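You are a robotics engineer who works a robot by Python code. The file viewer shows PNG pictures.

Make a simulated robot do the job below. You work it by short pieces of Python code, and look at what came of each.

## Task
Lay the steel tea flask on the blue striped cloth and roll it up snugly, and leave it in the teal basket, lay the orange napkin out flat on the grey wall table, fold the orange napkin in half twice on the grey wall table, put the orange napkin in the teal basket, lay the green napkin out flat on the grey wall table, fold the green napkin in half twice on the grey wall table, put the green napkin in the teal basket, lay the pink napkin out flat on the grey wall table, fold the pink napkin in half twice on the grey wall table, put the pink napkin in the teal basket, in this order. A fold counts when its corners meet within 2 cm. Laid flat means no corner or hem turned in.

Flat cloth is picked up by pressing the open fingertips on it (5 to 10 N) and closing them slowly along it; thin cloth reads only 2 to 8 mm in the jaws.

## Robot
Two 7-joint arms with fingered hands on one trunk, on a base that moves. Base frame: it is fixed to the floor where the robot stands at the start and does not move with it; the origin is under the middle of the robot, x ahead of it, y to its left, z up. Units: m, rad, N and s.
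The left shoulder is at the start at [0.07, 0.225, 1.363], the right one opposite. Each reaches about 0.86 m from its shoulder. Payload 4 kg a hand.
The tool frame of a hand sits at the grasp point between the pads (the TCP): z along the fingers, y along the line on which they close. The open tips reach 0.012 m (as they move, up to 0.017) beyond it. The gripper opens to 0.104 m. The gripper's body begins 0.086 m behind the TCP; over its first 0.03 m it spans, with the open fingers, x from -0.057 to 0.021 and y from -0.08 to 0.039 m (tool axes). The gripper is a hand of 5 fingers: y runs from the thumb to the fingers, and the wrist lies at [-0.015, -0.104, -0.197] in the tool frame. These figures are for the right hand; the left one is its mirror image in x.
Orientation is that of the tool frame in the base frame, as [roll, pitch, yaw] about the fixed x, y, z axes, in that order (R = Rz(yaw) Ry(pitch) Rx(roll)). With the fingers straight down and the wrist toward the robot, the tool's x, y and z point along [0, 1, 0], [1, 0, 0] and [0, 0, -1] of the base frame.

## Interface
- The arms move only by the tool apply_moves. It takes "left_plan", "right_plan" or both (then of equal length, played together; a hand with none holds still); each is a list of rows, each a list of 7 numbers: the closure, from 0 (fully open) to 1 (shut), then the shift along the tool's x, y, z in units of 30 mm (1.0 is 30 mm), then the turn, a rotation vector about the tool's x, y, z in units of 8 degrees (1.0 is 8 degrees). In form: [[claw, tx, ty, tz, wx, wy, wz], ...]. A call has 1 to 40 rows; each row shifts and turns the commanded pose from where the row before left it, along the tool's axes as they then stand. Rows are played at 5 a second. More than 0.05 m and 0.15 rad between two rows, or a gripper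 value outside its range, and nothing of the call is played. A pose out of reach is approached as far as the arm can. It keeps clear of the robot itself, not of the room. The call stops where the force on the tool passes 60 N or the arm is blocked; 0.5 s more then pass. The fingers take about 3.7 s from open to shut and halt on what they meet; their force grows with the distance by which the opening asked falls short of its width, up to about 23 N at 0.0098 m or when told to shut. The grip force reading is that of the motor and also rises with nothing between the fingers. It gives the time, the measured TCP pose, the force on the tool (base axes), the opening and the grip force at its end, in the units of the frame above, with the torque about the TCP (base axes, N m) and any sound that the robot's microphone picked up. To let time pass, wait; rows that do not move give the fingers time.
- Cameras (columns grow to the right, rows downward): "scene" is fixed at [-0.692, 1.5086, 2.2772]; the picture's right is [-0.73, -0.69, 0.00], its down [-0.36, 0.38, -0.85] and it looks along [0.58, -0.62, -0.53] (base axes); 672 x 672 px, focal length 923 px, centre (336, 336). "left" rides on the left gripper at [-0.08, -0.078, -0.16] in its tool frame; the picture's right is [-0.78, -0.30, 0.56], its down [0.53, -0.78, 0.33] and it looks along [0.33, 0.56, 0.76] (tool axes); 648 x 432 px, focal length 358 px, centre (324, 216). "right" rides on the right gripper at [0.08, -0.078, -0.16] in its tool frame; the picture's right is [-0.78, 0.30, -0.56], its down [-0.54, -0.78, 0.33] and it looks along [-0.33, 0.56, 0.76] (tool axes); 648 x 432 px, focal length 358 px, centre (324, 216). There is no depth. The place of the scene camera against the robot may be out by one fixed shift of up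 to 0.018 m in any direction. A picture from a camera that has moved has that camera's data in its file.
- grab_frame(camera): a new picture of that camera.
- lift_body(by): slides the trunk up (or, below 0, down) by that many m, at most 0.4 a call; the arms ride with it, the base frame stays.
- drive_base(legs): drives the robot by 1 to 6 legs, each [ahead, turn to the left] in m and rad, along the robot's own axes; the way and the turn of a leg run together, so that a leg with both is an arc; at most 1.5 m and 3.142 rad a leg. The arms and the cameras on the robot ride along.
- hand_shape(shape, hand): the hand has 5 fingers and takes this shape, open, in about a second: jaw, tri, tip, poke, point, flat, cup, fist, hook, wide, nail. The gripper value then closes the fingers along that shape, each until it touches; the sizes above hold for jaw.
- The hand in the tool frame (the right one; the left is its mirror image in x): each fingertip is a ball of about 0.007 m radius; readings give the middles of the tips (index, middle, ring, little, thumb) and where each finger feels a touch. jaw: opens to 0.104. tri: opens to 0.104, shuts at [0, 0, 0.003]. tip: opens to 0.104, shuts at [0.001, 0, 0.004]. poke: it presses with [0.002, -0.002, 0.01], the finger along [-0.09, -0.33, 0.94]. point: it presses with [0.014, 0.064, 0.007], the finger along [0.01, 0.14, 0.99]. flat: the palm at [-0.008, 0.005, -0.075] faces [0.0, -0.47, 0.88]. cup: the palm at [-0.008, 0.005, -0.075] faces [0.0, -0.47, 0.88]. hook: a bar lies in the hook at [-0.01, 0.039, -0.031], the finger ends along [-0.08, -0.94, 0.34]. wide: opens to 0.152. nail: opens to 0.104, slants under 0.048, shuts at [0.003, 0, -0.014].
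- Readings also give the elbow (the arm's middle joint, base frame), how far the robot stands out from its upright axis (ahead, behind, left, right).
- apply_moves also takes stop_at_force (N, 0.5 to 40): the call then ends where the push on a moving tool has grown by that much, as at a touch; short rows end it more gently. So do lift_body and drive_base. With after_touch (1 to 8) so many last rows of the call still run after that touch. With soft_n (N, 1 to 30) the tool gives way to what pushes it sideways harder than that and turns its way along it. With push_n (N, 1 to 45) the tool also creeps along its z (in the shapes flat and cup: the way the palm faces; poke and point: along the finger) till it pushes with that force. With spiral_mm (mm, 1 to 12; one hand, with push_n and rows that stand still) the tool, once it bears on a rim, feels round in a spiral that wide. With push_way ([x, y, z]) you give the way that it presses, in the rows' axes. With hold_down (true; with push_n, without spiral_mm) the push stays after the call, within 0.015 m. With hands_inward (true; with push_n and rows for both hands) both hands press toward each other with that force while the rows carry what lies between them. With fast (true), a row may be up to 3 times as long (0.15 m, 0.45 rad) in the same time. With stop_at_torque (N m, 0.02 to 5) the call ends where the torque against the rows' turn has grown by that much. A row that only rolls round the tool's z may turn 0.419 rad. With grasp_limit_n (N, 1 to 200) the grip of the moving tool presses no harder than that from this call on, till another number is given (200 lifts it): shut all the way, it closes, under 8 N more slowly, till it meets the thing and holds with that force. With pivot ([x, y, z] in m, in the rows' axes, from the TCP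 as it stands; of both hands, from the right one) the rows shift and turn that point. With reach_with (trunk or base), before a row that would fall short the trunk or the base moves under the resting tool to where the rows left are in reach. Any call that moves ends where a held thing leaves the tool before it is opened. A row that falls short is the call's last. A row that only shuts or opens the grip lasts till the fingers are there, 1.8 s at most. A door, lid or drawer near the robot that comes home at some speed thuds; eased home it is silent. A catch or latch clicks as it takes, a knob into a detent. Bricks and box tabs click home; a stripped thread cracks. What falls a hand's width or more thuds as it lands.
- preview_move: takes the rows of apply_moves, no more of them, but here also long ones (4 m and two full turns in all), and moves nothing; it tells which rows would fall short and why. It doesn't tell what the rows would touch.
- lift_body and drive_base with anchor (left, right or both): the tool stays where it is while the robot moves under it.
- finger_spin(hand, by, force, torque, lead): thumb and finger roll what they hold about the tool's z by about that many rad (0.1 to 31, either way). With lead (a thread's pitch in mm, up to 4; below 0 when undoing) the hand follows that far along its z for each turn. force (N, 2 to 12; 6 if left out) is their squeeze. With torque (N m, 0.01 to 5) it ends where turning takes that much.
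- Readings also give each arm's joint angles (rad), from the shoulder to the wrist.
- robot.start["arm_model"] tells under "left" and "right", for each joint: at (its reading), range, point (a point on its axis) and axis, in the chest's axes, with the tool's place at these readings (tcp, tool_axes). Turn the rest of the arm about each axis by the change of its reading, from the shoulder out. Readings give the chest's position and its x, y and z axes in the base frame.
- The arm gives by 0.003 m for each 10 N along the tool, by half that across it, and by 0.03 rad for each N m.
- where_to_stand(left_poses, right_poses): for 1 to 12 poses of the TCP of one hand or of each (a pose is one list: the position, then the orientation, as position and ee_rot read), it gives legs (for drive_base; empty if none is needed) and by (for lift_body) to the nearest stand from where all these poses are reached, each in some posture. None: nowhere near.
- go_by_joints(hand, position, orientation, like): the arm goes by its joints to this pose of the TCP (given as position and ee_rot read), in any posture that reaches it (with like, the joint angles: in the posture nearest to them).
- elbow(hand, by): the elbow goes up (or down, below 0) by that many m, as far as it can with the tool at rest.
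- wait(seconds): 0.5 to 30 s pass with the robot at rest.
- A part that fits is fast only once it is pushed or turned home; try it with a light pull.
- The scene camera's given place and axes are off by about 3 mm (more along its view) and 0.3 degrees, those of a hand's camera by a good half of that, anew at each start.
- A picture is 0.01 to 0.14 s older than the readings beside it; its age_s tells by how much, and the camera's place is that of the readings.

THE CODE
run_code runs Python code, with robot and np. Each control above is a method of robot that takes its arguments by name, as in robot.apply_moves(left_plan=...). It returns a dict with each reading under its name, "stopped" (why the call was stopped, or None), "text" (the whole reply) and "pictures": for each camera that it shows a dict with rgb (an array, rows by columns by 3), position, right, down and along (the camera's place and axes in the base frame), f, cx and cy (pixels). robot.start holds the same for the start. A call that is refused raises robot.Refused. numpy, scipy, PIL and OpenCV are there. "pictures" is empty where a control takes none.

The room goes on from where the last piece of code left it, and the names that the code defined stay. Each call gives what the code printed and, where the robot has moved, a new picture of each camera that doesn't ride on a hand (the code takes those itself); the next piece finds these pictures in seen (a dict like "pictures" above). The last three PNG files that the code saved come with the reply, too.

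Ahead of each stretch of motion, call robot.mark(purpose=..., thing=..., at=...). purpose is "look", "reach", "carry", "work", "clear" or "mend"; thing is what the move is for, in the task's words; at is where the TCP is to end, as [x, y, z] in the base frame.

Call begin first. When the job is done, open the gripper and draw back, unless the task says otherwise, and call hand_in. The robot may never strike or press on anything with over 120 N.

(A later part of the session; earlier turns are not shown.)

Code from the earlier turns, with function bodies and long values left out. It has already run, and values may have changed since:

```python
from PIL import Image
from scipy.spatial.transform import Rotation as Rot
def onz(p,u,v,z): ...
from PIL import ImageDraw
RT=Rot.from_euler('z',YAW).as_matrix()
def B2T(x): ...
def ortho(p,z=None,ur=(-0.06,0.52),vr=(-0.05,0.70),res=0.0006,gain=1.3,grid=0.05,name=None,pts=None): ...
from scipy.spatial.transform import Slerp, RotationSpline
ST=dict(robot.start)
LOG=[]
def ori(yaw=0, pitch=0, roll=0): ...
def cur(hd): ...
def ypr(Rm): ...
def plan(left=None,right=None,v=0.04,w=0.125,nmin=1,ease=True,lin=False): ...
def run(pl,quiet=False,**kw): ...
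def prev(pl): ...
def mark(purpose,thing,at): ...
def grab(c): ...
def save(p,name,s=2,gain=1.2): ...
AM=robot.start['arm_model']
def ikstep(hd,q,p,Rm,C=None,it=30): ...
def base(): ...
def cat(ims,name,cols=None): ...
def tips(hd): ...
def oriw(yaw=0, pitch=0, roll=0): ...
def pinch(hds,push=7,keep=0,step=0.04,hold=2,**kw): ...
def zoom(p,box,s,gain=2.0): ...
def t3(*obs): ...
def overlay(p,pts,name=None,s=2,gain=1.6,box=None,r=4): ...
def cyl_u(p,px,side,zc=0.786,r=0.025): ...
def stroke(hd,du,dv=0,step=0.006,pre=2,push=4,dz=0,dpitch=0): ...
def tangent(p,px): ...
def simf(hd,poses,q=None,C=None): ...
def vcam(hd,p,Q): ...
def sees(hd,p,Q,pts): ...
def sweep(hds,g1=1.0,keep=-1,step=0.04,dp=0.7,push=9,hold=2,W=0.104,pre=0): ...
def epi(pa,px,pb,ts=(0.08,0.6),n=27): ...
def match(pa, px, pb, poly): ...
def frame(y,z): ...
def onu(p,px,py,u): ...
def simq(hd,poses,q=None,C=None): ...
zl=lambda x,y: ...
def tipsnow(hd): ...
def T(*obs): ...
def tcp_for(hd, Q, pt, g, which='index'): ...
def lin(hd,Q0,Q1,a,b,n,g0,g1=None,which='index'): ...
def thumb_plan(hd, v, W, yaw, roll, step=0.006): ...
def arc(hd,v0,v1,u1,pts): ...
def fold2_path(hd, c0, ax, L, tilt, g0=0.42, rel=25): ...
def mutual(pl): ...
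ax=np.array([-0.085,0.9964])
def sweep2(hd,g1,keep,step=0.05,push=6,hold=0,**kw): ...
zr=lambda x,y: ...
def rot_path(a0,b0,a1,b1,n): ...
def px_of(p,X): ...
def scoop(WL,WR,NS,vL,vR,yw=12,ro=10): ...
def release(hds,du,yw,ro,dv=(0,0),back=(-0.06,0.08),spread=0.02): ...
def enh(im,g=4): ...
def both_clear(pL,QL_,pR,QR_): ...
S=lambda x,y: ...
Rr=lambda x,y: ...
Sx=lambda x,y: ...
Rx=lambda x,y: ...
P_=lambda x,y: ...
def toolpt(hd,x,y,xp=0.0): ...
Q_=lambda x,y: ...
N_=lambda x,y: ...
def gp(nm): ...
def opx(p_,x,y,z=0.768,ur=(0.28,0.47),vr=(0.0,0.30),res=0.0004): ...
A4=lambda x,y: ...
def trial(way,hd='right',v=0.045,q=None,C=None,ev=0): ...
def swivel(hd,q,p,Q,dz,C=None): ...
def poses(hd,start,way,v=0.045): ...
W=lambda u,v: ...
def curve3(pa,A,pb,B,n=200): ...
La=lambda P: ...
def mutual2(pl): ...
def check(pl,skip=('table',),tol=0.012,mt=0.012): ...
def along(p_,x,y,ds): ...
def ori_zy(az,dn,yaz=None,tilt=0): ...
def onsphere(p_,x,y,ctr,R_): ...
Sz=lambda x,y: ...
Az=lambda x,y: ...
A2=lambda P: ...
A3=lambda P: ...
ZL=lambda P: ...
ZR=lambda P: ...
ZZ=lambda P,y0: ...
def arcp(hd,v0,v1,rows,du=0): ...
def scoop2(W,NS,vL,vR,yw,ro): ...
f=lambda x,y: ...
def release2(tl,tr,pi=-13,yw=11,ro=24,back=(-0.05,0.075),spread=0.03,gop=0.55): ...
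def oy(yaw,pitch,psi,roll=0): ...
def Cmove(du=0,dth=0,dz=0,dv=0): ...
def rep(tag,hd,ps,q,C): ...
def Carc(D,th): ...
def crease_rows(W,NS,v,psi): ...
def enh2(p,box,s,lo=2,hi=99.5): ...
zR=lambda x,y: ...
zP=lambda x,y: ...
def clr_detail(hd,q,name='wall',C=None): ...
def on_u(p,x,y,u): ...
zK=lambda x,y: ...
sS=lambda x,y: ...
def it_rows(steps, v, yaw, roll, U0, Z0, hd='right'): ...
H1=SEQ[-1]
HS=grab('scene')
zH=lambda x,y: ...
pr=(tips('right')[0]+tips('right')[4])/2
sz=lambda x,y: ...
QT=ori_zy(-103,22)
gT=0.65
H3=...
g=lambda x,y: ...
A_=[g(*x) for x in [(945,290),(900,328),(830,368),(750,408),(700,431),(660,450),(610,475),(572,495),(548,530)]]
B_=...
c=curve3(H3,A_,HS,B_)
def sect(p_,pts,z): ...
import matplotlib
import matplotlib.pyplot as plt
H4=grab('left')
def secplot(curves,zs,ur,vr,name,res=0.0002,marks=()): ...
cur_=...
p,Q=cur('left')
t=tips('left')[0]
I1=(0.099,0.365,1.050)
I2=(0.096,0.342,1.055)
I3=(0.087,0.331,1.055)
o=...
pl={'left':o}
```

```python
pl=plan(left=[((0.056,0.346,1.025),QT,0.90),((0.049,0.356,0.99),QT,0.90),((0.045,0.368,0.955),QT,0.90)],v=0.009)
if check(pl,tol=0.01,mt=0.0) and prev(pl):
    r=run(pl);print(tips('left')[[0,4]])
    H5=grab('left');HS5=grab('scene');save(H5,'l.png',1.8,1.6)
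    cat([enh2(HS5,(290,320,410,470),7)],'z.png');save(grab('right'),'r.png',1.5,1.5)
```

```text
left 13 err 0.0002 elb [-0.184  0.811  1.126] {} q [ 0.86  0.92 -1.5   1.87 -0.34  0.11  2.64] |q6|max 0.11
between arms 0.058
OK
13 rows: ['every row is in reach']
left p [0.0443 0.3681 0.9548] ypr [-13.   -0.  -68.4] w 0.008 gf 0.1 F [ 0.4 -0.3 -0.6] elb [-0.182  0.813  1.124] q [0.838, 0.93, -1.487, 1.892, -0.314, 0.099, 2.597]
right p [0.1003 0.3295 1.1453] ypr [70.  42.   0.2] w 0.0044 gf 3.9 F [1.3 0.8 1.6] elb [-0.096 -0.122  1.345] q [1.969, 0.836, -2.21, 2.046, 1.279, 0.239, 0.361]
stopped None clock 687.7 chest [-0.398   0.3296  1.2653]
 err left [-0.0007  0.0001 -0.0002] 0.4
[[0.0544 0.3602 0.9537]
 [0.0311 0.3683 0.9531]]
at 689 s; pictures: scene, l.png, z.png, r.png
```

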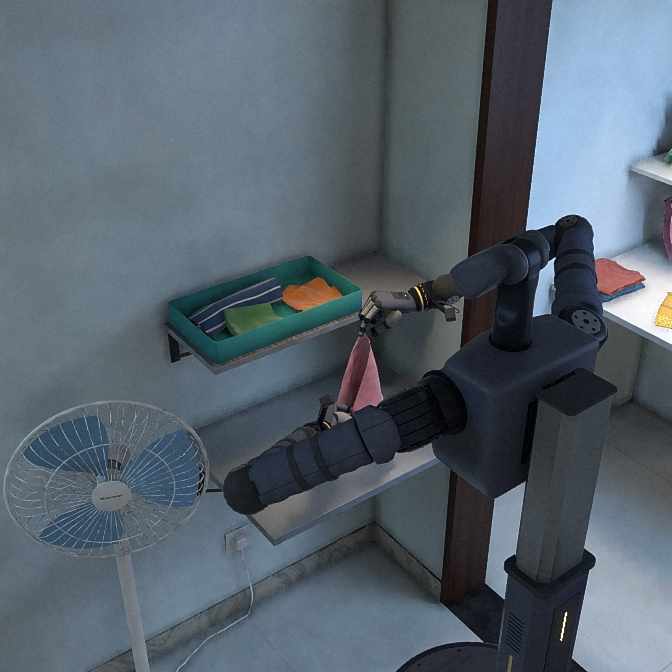

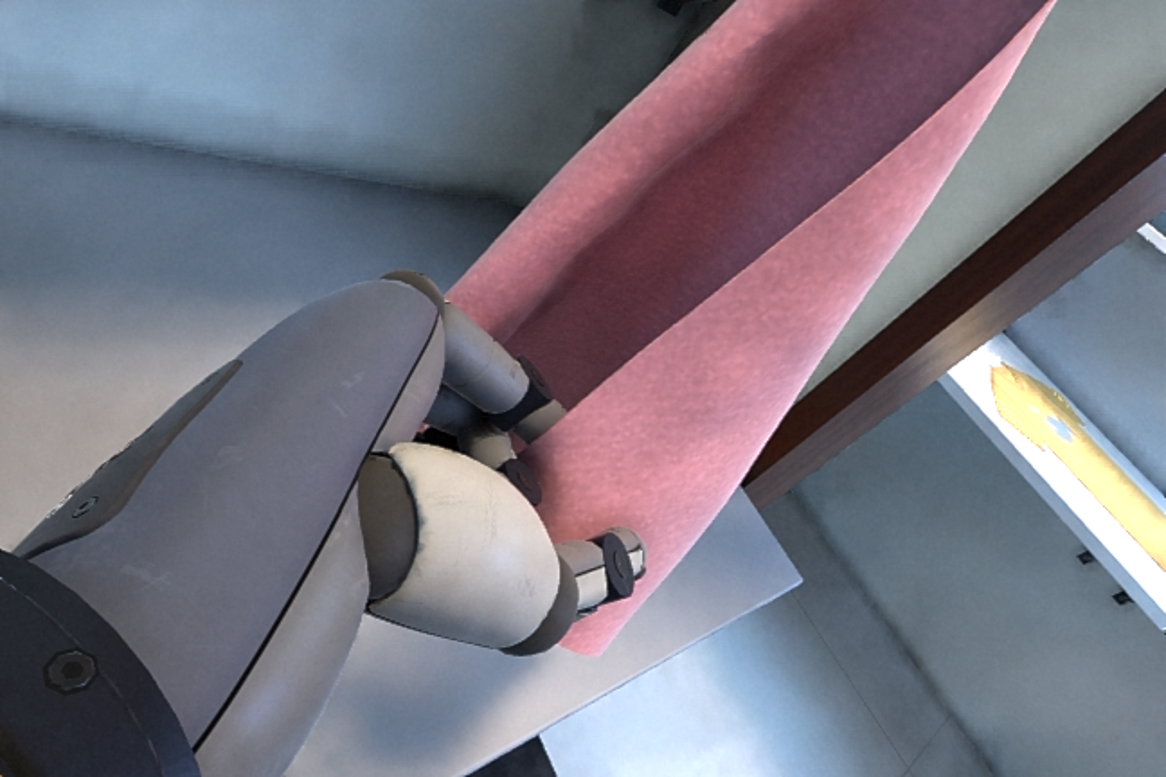

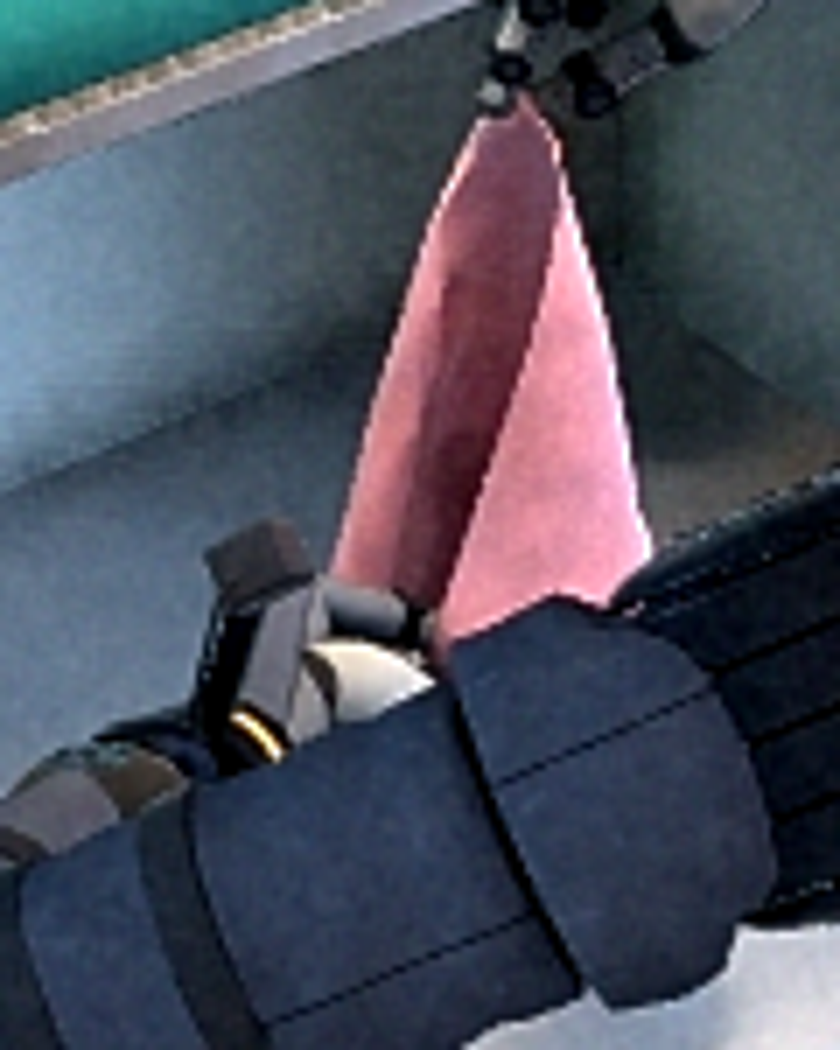

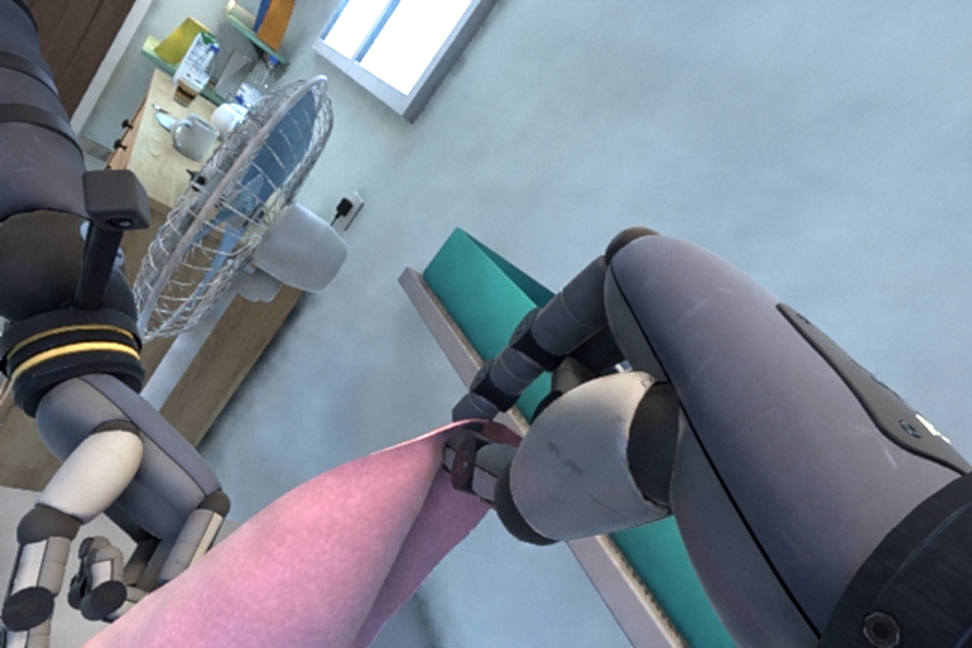

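```python
pl=plan(left=[((0.046,0.384,0.932),QT,0.90)],v=0.007)
if check(pl,tol=0.01,mt=0.0):
    r=run(pl);print(tips('left')[[0,4]])
    H6=grab('left');HS6=grab('scene');save(H6,'l.png',1.8,1.6)
    cat([enh2(H6,(250,190,400,380),5)],'z.png')
```

```text
left 5 err 0.0001 elb [-0.197  0.811  1.112] {} q [ 0.76  0.92 -1.42  1.8  -0.32  0.18  2.55] |q6|max 0.18
between arms 0.146
OK
left p [0.0466 0.384  0.932 ] ypr [-12.3  -0.8 -67.7] w 0.008 gf 0.0 F [-0.2 -0.4 -0.9] elb [-0.192  0.814  1.114] q [0.766, 0.934, -1.436, 1.829, -0.314, 0.164, 2.55]
right p [0.1002 0.3296 1.1453] ypr [70.  42.   0.2] w 0.0044 gf 3.5 F [0.8 0.9 1. ] elb [-0.096 -0.122  1.345] q [1.969, 0.836, -2.21, 2.046, 1.279, 0.239, 0.361]
stopped None clock 689.8 chest [-0.398   0.3297  1.2653]
 err left [ 0.0006 -0.      0.    ] 0.4
[[0.0567 0.3761 0.9308]
 [0.0334 0.3842 0.9303]]
at 690 s; pictures: scene, l.png, z.png
```

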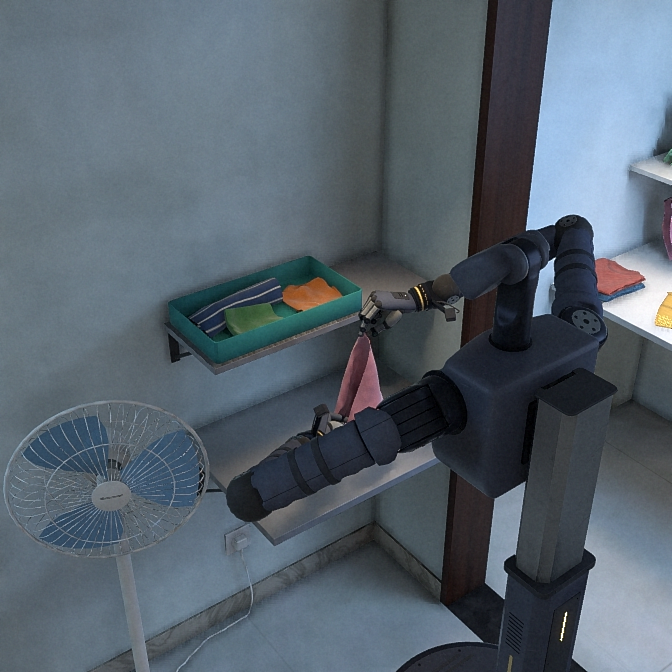

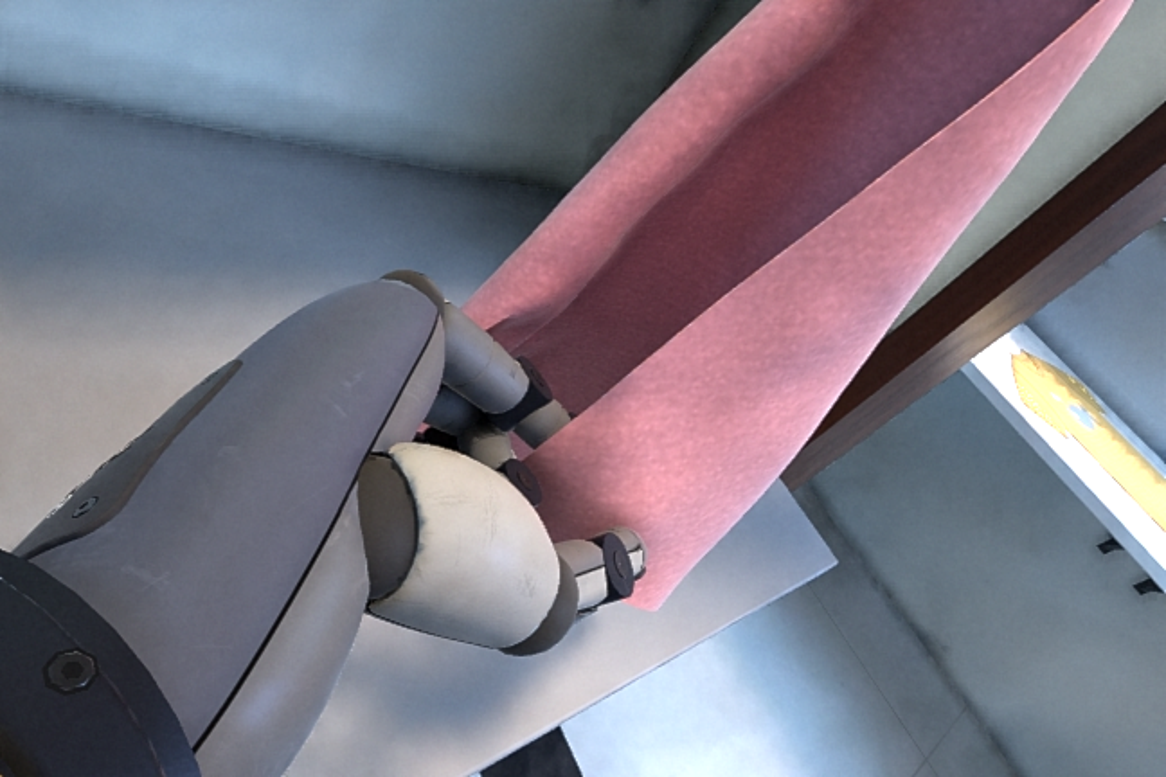

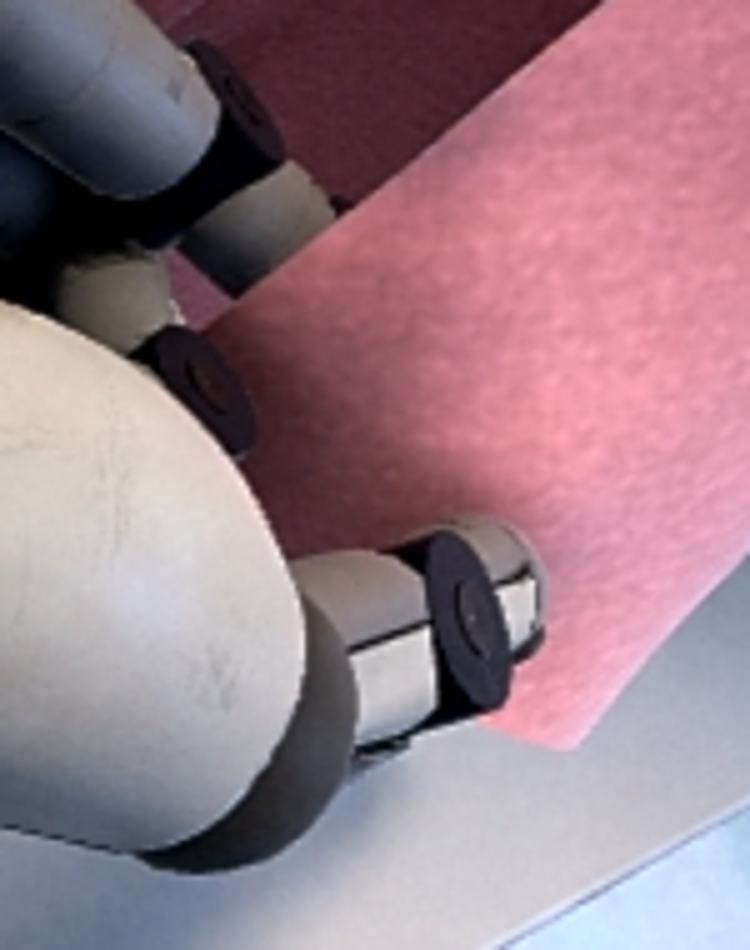

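```python
z6=lambda x,y:(250+x/5,190+y/5)
tm=tips('left')[[0,4]].mean(0)
def onplane(p_,x,y,P0,n):
    o=B2T(p_['position']);d=RT.T@(p_['along']+p_['right']*(x-p_['cx'])/p_['f']+p_['down']*(y-p_['cy'])/p_['f']);return o+d*((P0-o)@n)/(d@n)
for az in (40,55):
    e1=np.array([np.cos(np.radians(az)),np.sin(np.radians(az)),0]);e2=pr-tm;e2/=np.linalg.norm(e2);n=np.cross(e1,e2);n/=np.linalg.norm(n);e1=np.cross(e2,n)
    print('az',az)
    for nm,x in (('hem up',(600,0)),('hem',(340,215)),('hem',(200,335)),('cloth',(250,460)),('cloth',(290,560)),('BC',(480,725)),('fold',(575,750))):
        P=onplane(H6,*z6(*x),tm,n);print('  ',nm,'out',round((P-tm)@e1,3),'up',round((P-tm)@e2,3),'distA',round(np.linalg.norm(P-pr),3))
print(np.linalg.norm(tm-pr))
```

```text
az 40
   hem up out 0.015 up 0.054 distA 0.17
   hem out 0.025 up 0.021 distA 0.205
   hem out 0.03 up 0.0 distA 0.225
   cloth out 0.018 up -0.01 distA 0.234
   cloth out 0.007 up -0.018 distA 0.242
   BC out -0.022 up -0.024 distA 0.249
   fold out -0.033 up -0.021 distA 0.246
az 55
   hem up out 0.017 up 0.055 distA 0.17
   hem out 0.026 up 0.023 distA 0.202
   hem out 0.032 up 0.004 distA 0.222
   cloth out 0.019 up -0.007 distA 0.231
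   cloth out 0.008 up -0.017 distA 0.24
   BC out -0.025 up -0.028 distA 0.253
   fold out -0.038 up -0.026 distA 0.253
0.2237340078727925
at 690 s; pictures: none, as the robot has not moved
```

```python
p,Q=cur('left')
o=[(p+np.array([0.0005,0.004,0])*s,Q,g_) for s,g_ in ((0.5,0.95),(1,1),(1,1),(1,1),(1,1),(1,1))]
mark('reach','second corner of the pink napkin',o[-1][0])
r=run({'left':o});print(tips('left')[[0,4]],np.linalg.norm(tips('left')[0]-tips('left')[4]))
H7=grab('left');save(H7,'l.png',1.8,1.6)
print(np.linalg.norm(tips('left')[[0,4]].mean(0)-pr))
```

```text
left p [0.0468 0.3879 0.9319] ypr [-12.3  -0.8 -67.7] w 0.007 gf 8.2 F [ 0.4 -0.4 -0.6] elb [-0.194  0.816  1.115] q [0.763, 0.942, -1.431, 1.827, -0.311, 0.175, 2.546]
right p [0.1004 0.3295 1.1452] ypr [70.  42.   0.2] w 0.0044 gf 3.6 F [0.2 1.5 0.9] elb [-0.096 -0.122  1.345] q [1.969, 0.836, -2.21, 2.046, 1.279, 0.239, 0.361]
stopped None clock 691.8 chest [-0.398   0.3296  1.2652]
 err left [-0.0003 -0.0001 -0.0001] 0.0
[[0.0511 0.3848 0.9336]
 [0.0399 0.3873 0.9307]] 0.011873499905251177
0.22349675260378807
at 693 s; pictures: scene, l.png
```

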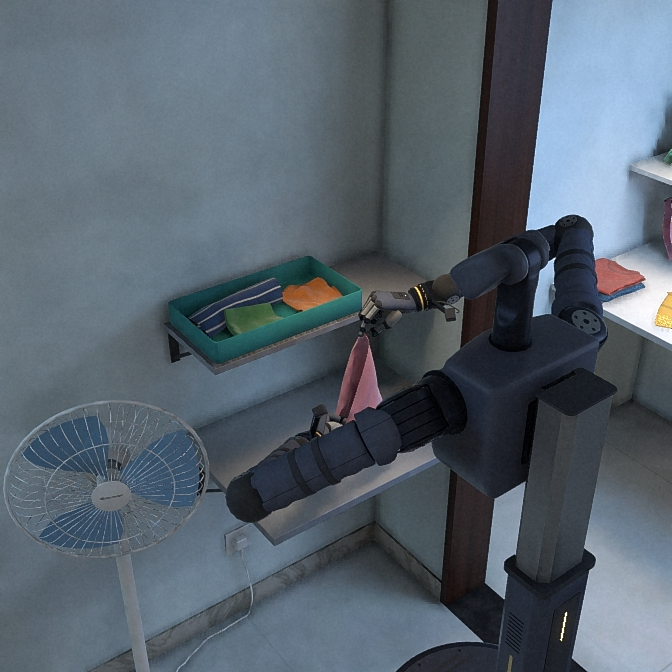

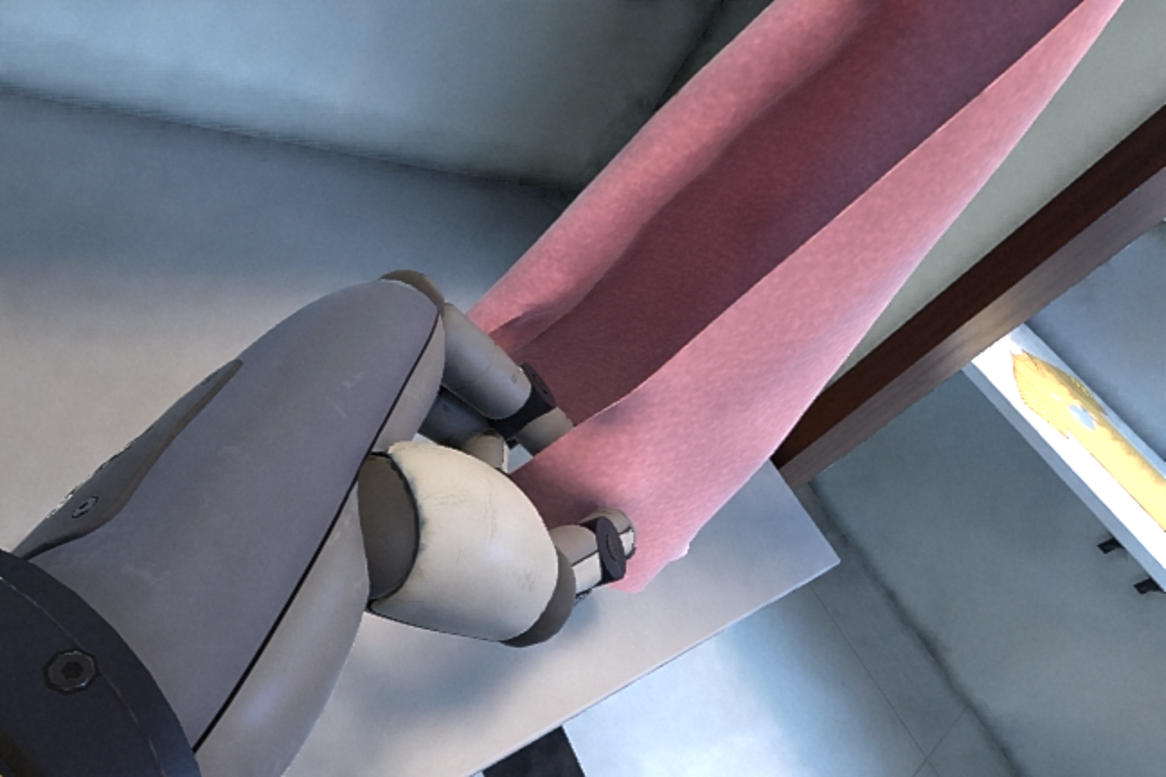

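```python
pL,QL0=cur('left');pR,QR0=cur('right')
QLe=ori(2,-18,-22);QRe=ori(6,-18,24)
sL=Slerp([0,1],Rot.from_matrix([QL0,QLe]));sR=Slerp([0,1],Rot.from_matrix([QR0,QRe]))
Lw=[((0.035,0.425,0.965),0.2),((0.01,0.455,1.005),0.45),((-0.025,0.468,1.022),0.72),((-0.052,0.472,1.005),1.0)]
Rw=[((0.085,0.315,1.143),0.22),((0.045,0.29,1.132),0.48),((-0.01,0.268,1.085),0.76),((-0.052,0.255,1.005),1.0)]
lw=[(p_,sL(s).as_matrix(),1) for p_,s in Lw]+[((-0.052,0.472,0.93),ori(2,-12,-20),1),((-0.05,0.472,0.875),ori(2,-8,-18),1)]
rw=[(p_,sR(s).as_matrix(),1) for p_,s in Rw]+[((-0.052,0.255,0.93),ori(6,-12,23),1),((-0.05,0.255,0.875),ori(6,-8,22),1)]
pl=plan(left=lw,right=rw,v=0.02,w=0.09)
d=[np.linalg.norm((a[0]+a[1]@[0,0,0.004])-(b[0]+b[1]@[0,0,0.004])) for a,b in zip(pl['left'],pl['right'])];print(np.round(d,3))
check(pl);prev(pl)
for h_ in pl:
    Qs=simq(h_,pl[h_])[0];print(h_,Qs[:,3].max().round(2),Qs[:,5].min().round(2))
```

```text
[0.223 0.218 0.214 0.212 0.209 0.207 0.206 0.207 0.207 0.207 0.206 0.206
 0.207 0.209 0.211 0.213 0.214 0.214 0.214 0.214 0.214 0.214 0.214 0.214
 0.214]
left 25 err 0.113 elb [-0.129  0.808  1.241] {} q [ 1.52  0.88 -2.38  2.33  0.19 -0.9   2.16] |q6|max 0.9
right 25 err 0.0001 elb [-0.127 -0.137  1.168] {} q [ 1.14  0.91 -1.94  2.3   0.28 -0.93  1.86] |q6|max 0.95
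between arms 0.073
NOT OK
25 rows: ['every row is in reach']
left 2.46 -0.9
right 2.45 -0.95
at 693 s; pictures: scene
```

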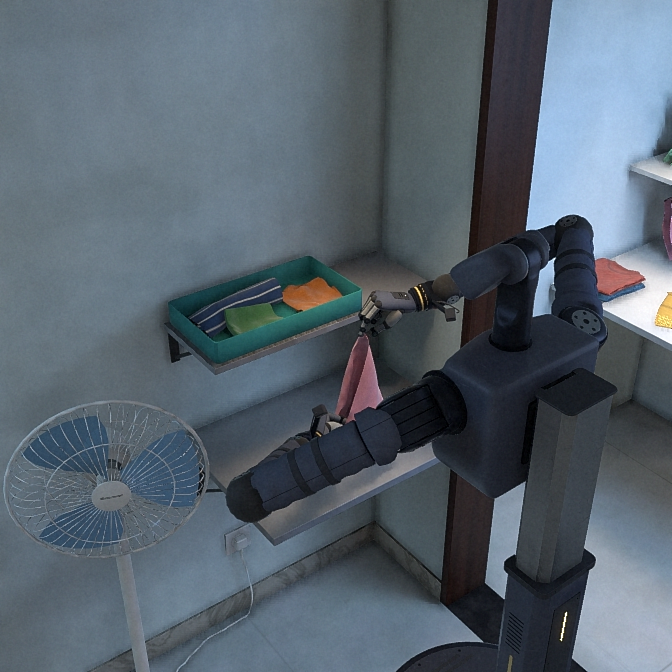

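```python
q=ST['left_joint angles']
for a in pl['left']:
    q,e,pts=ikstep('left',q,a[0],a[1]);print(a[0].round(3),ypr(a[1]).round(0),q.round(2),round(e,3),pts[3].round(2))
print(AM['left']['range'])
```

```text
[0.046 0.394 0.937] [-11.  -2. -66.] [ 0.83  0.96 -1.49  1.83 -0.31  0.17  2.59] 0.0 [-0.19  0.82  1.13]
[0.043 0.405 0.946] [ -9.  -4. -64.] [ 0.96  1.01 -1.61  1.88 -0.33  0.14  2.65] 0.0 [-0.19  0.83  1.15]
[0.039 0.416 0.956] [ -7.  -6. -61.] [ 1.11  1.04 -1.75  1.93 -0.35  0.1   2.71] 0.0 [-0.19  0.84  1.18]
[0.035 0.425 0.965] [ -6.  -8. -59.] [ 1.28  1.07 -1.91  1.98 -0.36  0.07  2.78] 0.0 [-0.18  0.84  1.21]
[0.03  0.434 0.976] [ -5.  -9. -56.] [ 1.48  1.08 -2.1   2.03 -0.37  0.04  2.84] 0.0 [-0.18  0.84  1.24]
[0.024 0.442 0.987] [ -4. -10. -53.] [ 1.68  1.07 -2.29  2.09 -0.36  0.02  2.88] 0.0 [-0.18  0.84  1.27]
[0.018 0.449 0.997] [ -3. -11. -51.] [ 1.87  1.04 -2.46  2.14 -0.34 -0.01  2.91] 0.0 [-0.17  0.84  1.3 ]
[0.011 0.455 1.004] [ -2. -12. -48.] [ 2.02  1.   -2.57  2.18 -0.28 -0.03  2.91] 0.02 [-0.17  0.83  1.33]
[0.004 0.459 1.01 ] [ -1. -13. -45.] [ 2.14  0.96 -2.57  2.24 -0.08 -0.06  2.75] 0.079 [-0.17  0.82  1.36]
[-0.004  0.462  1.015] [ -1. -14. -42.] [ 2.24  0.95 -2.57  2.3   0.32 -0.09  2.37] 0.113 [-0.18  0.82  1.38]
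[-0.013  0.465  1.019] [ -0. -15. -39.] [ 2.18  1.02 -2.57  2.31  1.03 -0.22  1.64] 0.05 [-0.19  0.83  1.36]
[-0.021  0.467  1.022] [  0. -15. -37.] [ 2.15  1.07 -2.57  2.34  1.12 -0.35  1.54] 0.0 [-0.2   0.84  1.34]
[-0.028  0.469  1.022] [  1. -16. -34.] [ 2.17  1.06 -2.56  2.37  1.1  -0.42  1.57] 0.0 [-0.2   0.84  1.35]
[-0.036  0.47   1.02 ] [  1. -17. -31.] [ 2.18  1.05 -2.55  2.4   1.08 -0.48  1.61] 0.0 [-0.2   0.84  1.35]
[-0.043  0.471  1.017] [  1. -17. -28.] [ 2.18  1.03 -2.54  2.42  1.06 -0.54  1.65] 0.0 [-0.19  0.84  1.35]
[-0.048  0.472  1.013] [  2. -17. -26.] [ 2.17  1.01 -2.52  2.44  1.04 -0.59  1.69] 0.0 [-0.19  0.83  1.36]
[-0.052  0.472  1.007] [  2. -18. -23.] [ 2.15  0.97 -2.51  2.45  1.02 -0.64  1.73] 0.0 [-0.18  0.83  1.36]
[-0.052  0.472  0.999] [  2. -17. -22.] [ 2.11  0.96 -2.49  2.46  0.94 -0.67  1.79] 0.0 [-0.17  0.82  1.35]
[-0.052  0.472  0.981] [  2. -15. -21.] [ 2.02  0.96 -2.47  2.46  0.79 -0.71  1.87] 0.0 [-0.16  0.82  1.34]
[-0.052  0.472  0.961] [  2. -14. -21.] [ 1.92  0.95 -2.45  2.45  0.66 -0.74  1.94] 0.0 [-0.15  0.82  1.32]
[-0.052  0.472  0.942] [  2. -13. -20.] [ 1.82  0.95 -2.43  2.43  0.54 -0.77  2.  ] 0.0 [-0.15  0.82  1.3 ]
[-0.052  0.472  0.923] [  2. -11. -20.] [ 1.73  0.93 -2.41  2.41  0.43 -0.81  2.06] 0.0 [-0.14  0.82  1.28]
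[-0.051  0.472  0.904] [  2. -10. -19.] [ 1.64  0.92 -2.4   2.38  0.33 -0.85  2.1 ] 0.0 [-0.14  0.81  1.27]
[-0.05   0.472  0.885] [  2.  -9. -18.] [ 1.56  0.9  -2.38  2.35  0.23 -0.88  2.14] 0.0 [-0.13  0.81  1.25]
[-0.05   0.472  0.875] [  2.  -8. -18.] [ 1.52  0.88 -2.38  2.33  0.19 -0.9   2.16] 0.0 [-0.13  0.81  1.24]
[[-1.15192, 2.96706], [-0.40143, 2.56563], [-2.56563, 2.56563], [0.03491, 2.51327], [-2.86234, 2.86234], [-2.00713, 2.00713], [-3.00197, 3.00197]]
at 693 s; pictures: none, as the robot has not moved
```

```python
for l in LOG[160:163]: print(l['left_joint angles'],B2T(l['left_elbow']).round(2),l['right_joint angles'],B2T(l['right_elbow']).round(2))
def tryspread(oL):
    lw=[(p_,ori(*o_),1) for (p_,s),o_ in zip(Lw,oL)]+[((-0.052,0.472,0.93),ori(4,-12,-20),1),((-0.05,0.472,0.875),ori(2,-8,-18),1)]
    pl=plan(left=lw,right=rw,v=0.02,w=0.09)
    q=ST['left_joint angles'];E=[];Z=[];Qs=[]
    for a in pl['left']:
        q,e,pts=ikstep('left',q,a[0],a[1]);E.append(e);Z.append(pts[3][2]);Qs.append(q)
    Qs=np.array(Qs);print(oL,len(E),'err',round(max(E),4),'elbz',round(max(Z),2),'qmin',Qs.min(0).round(2),'qmax',Qs.max(0).round(2),'end',q.round(2));return pl
for oL in ([(8,-3,-64),(18,-8,-52),(14,-15,-36),(6,-18,-22)],[(15,0,-64),(30,-6,-52),(25,-14,-36),(12,-18,-22)],[(10,4,-60),(22,0,-44),(20,-10,-28),(10,-18,-18)]):
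    pl=tryspread(oL)
```

```text
[0.265, 0.993, -1.031, 2.346, 0.253, -1.052, 1.41] [-0.28  0.83  1.08] [0.143, 0.799, -0.88, 2.307, 0.321, -1.091, 1.178] [-0.27 -0.12  1.03]
[0.709, 0.984, -0.838, 2.443, 1.1, -1.464, 1.279] [-0.2   0.83  1.12] [0.585, 0.756, -0.728, 2.424, 1.021, -1.583, 1.204] [-0.17 -0.11  1.06]
[0.332, 0.977, -1.047, 2.349, 0.344, -1.133, 1.374] [-0.26  0.82  1.08] [0.19, 0.789, -0.897, 2.313, 0.358, -1.157, 1.173] [-0.26 -0.11  1.03]
[(8, -3, -64), (18, -8, -52), (14, -15, -36), (6, -18, -22)] 25 err 0.0002 elbz 1.25 qmin [ 0.67  0.96 -1.92  1.85 -0.3  -1.02  1.6 ] qmax [ 1.5   1.29 -1.36  2.49  1.02  0.13  2.58] end [ 1.14  1.03 -1.92  2.33  0.29 -0.97  1.83]
[(15, 0, -64), (30, -6, -52), (25, -14, -36), (12, -18, -22)] 27 err 0.0264 elbz 1.2 qmin [ 0.46  0.95 -1.51  1.84 -0.36 -1.22  1.56] qmax [ 1.06  1.23 -1.19  2.51  0.94  0.13  2.58] end [ 0.77  1.06 -1.51  2.33  0.35 -1.03  1.6 ]
[(10, 4, -60), (22, 0, -44), (20, -10, -28), (10, -18, -18)] 27 err 0.0272 elbz 1.21 qmin [ 0.61  0.95 -1.62  1.84 -0.34 -1.27  1.6 ] qmax [ 1.2   1.16 -1.34  2.51  0.98  0.13  2.55] end [ 0.87  1.06 -1.62  2.33  0.33 -1.01  1.66]
at 693 s; pictures: none, as the robot has not moved
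```

```python
QRe=ori(6,-20,24);sR=Slerp([0,1],Rot.from_matrix([QR0,QRe]))
rw=[(p_,sR(s).as_matrix(),1) for p_,s in Rw]+[((-0.052,0.255,0.93),ori(6,-13,23),1),((-0.05,0.255,0.875),ori(6,-8,22),1)]
pl=tryspread([(8,-3,-64),(18,-9,-52),(14,-18,-36),(5,-21,-22)])
d=[np.linalg.norm((a[0]+a[1]@[0,0,0.004])-(b[0]+b[1]@[0,0,0.004])) for a,b in zip(pl['left'],pl['right'])];print(np.round(d,3))
if check(pl) and prev(pl):
    mark('work','pink napkin, lay it out flat',(-0.05,0.363,0.875))
    r=run(pl)
    L_=grab('left');R_=grab('right');S_=grab('scene')
    save(L_,'l.png',1.5,1.5);save(R_,'r.png',1.5,1.5)
```

```text
[(8, -3, -64), (18, -9, -52), (14, -18, -36), (5, -21, -22)] 25 err 0.0002 elbz 1.26 qmin [ 0.67  0.96 -1.97  1.85 -0.3  -0.98  1.52] qmax [ 1.57  1.29 -1.36  2.45  1.13  0.13  2.58] end [ 1.18  1.02 -1.97  2.33  0.29 -0.96  1.85]
[0.223 0.218 0.215 0.212 0.209 0.207 0.206 0.206 0.207 0.206 0.206 0.206
 0.207 0.208 0.21  0.212 0.214 0.214 0.214 0.214 0.214 0.214 0.214 0.214
 0.214]
left 25 err 0.0002 elb [-0.178  0.832  1.186] {} q [ 1.18  1.02 -1.97  2.33  0.29 -0.96  1.85] |q6|max 0.98
right 25 err 0.0002 elb [-0.124 -0.136  1.172] {} q [ 1.17  0.9  -1.97  2.3   0.27 -0.93  1.88] |q6|max 0.93
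between arms 0.136
OK
25 rows: ['every row is in reach']
left p [-0.051   0.4712  0.8745] ypr [  2.5  -8.2 -18.2] w 0.0068 gf 8.1 F [ 1.   1.3 -0.1] elb [-0.183  0.835  1.174] q [1.08, 1.04, -1.876, 2.353, 0.276, -0.993, 1.817]
right p [-0.0506  0.2557  0.8747] ypr [ 6.  -7.9 21.9] w 0.0046 gf 3.6 F [0.9 2.3 0.7] elb [-0.124 -0.138  1.165] q [1.121, 0.913, -1.93, 2.323, 0.253, -0.953, 1.868]
stopped None clock 698.7 chest [-0.398   0.3296  1.2653]
 err left [-0.001  -0.0008 -0.0005] 0.5
 err right [-0.0006  0.0007 -0.0003] 0.2
at 700 s; pictures: scene, l.png, r.png
```

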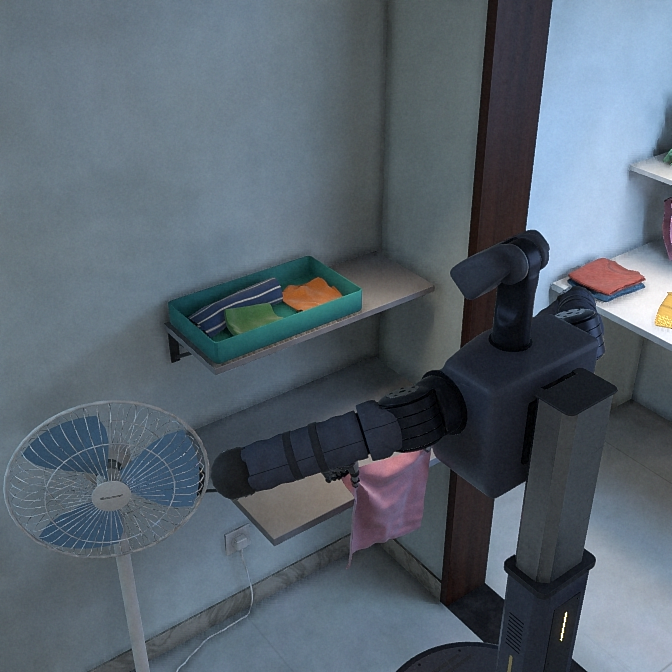

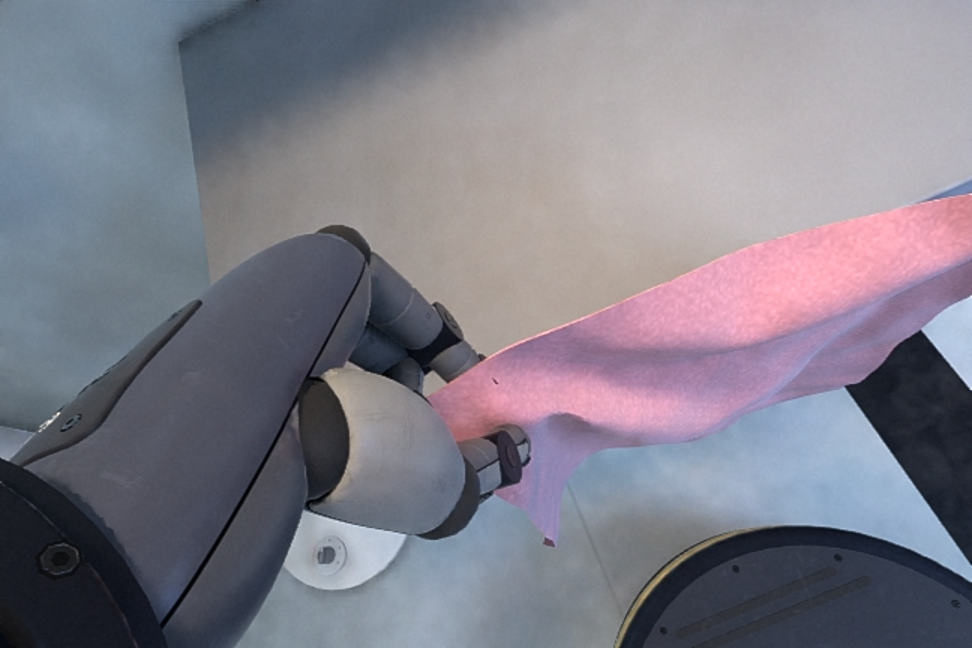

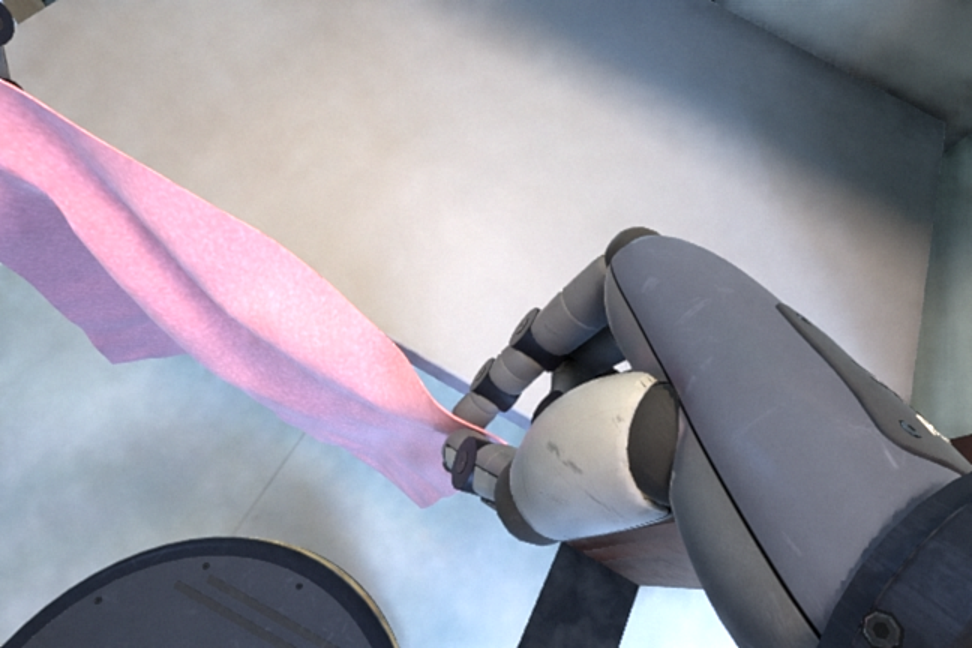

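```python
lw=[((-0.02,0.474,0.835),ori(2,-8,-18),1),((0.03,0.475,0.807),ori(2,-9,-18),1),((0.135,0.475,0.794),ori(1,-10,-18),1),((0.218,0.475,0.791),ori(0,-10,-18),1)]
rw=[((-0.015,0.252,0.835),ori(5,-8,21),1),((0.04,0.250,0.807),ori(4,-9,19),1),((0.15,0.250,0.794),ori(3,-10,16),1),((0.236,0.250,0.791),ori(2,-10,14),1)]
pl=plan(left=lw,right=rw,v=0.02)
d=[np.linalg.norm((a[0]+a[1]@[0,0,0.004])-(b[0]+b[1]@[0,0,0.004])) for a,b in zip(pl['left'],pl['right'])];print(np.round(d,3))
check(pl);prev(pl)
```

```text
[0.214 0.217 0.219 0.221 0.222 0.223 0.223 0.223 0.223 0.223 0.223 0.223
 0.223 0.223 0.223 0.224 0.224]
left 17 err 0.0001 elb [-0.053  0.693  1.18 ] {'table': 0.009, 'fan': 0.046} q [ 1.32  0.45 -2.1   1.12  1.43 -0.35  0.93] |q6|max 0.96
right 17 err 0.0001 elb [-0.022  0.021  1.178] {'shelf': 0.057, 'table': 0.009} q [ 1.32  0.34 -2.1   1.06  1.31 -0.45  1.08] |q6|max 0.92
between arms 0.118
OK
17 rows: ['every row is in reach']
at 702 s; pictures: scene
```

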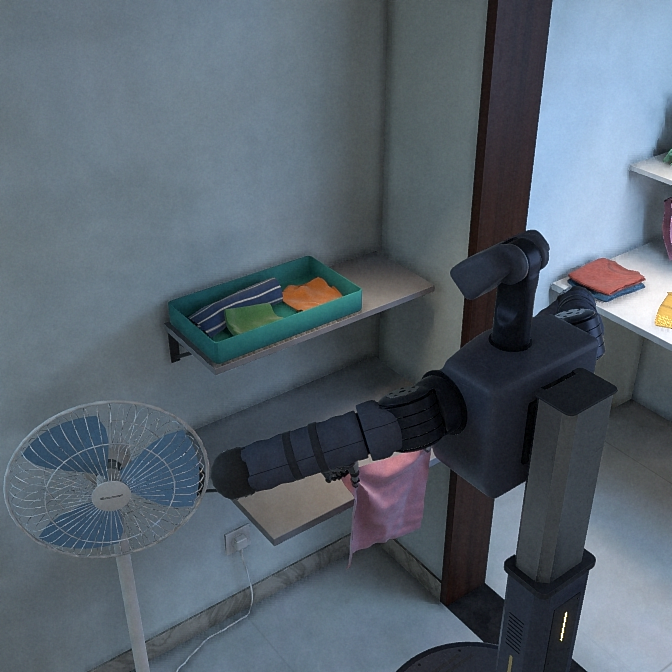

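```python
rw=[(np.array(a)+[0,0.0015,0],b,c) for a,b,c in rw]
pl=plan(left=lw,right=rw,v=0.02)
mark('work','pink napkin, lay it out flat',(0.27,0.363,0.778))
r=run(pl)
L_=grab('left');R_=grab('right');S_=grab('scene')
save(L_,'l.png',1.5,1.5);save(R_,'r.png',1.5,1.5)
ortho(S_,z=0.765,ur=(-0.08,0.32),vr=(0.16,0.56),res=0.0005,gain=1.5,name='o.png')
```

```text
left p [0.2195 0.4745 0.7928] ypr [ -0.   -9.7 -18. ] w 0.0068 gf 8.0 F [ 0.7  0.6 -1. ] elb [-0.047  0.698  1.182] q [1.328, 0.471, -2.101, 1.168, 1.34, -0.354, 1.021]
right p [0.2364 0.2495 0.7902] ypr [  2.  -10.1  14. ] w 0.0046 gf 3.6 F [ 0.2  2.1 -1.9] elb [-0.017  0.015  1.176] q [1.318, 0.361, -2.079, 1.094, 1.253, -0.459, 1.124]
stopped None clock 706.0 chest [-0.398   0.3296  1.2645]
 err left [ 0.0015 -0.0005  0.0018] 0.3
 err right [ 0.0004 -0.002  -0.0008] 0.1
at 708 s; pictures: scene, l.png, r.png, o.png
```

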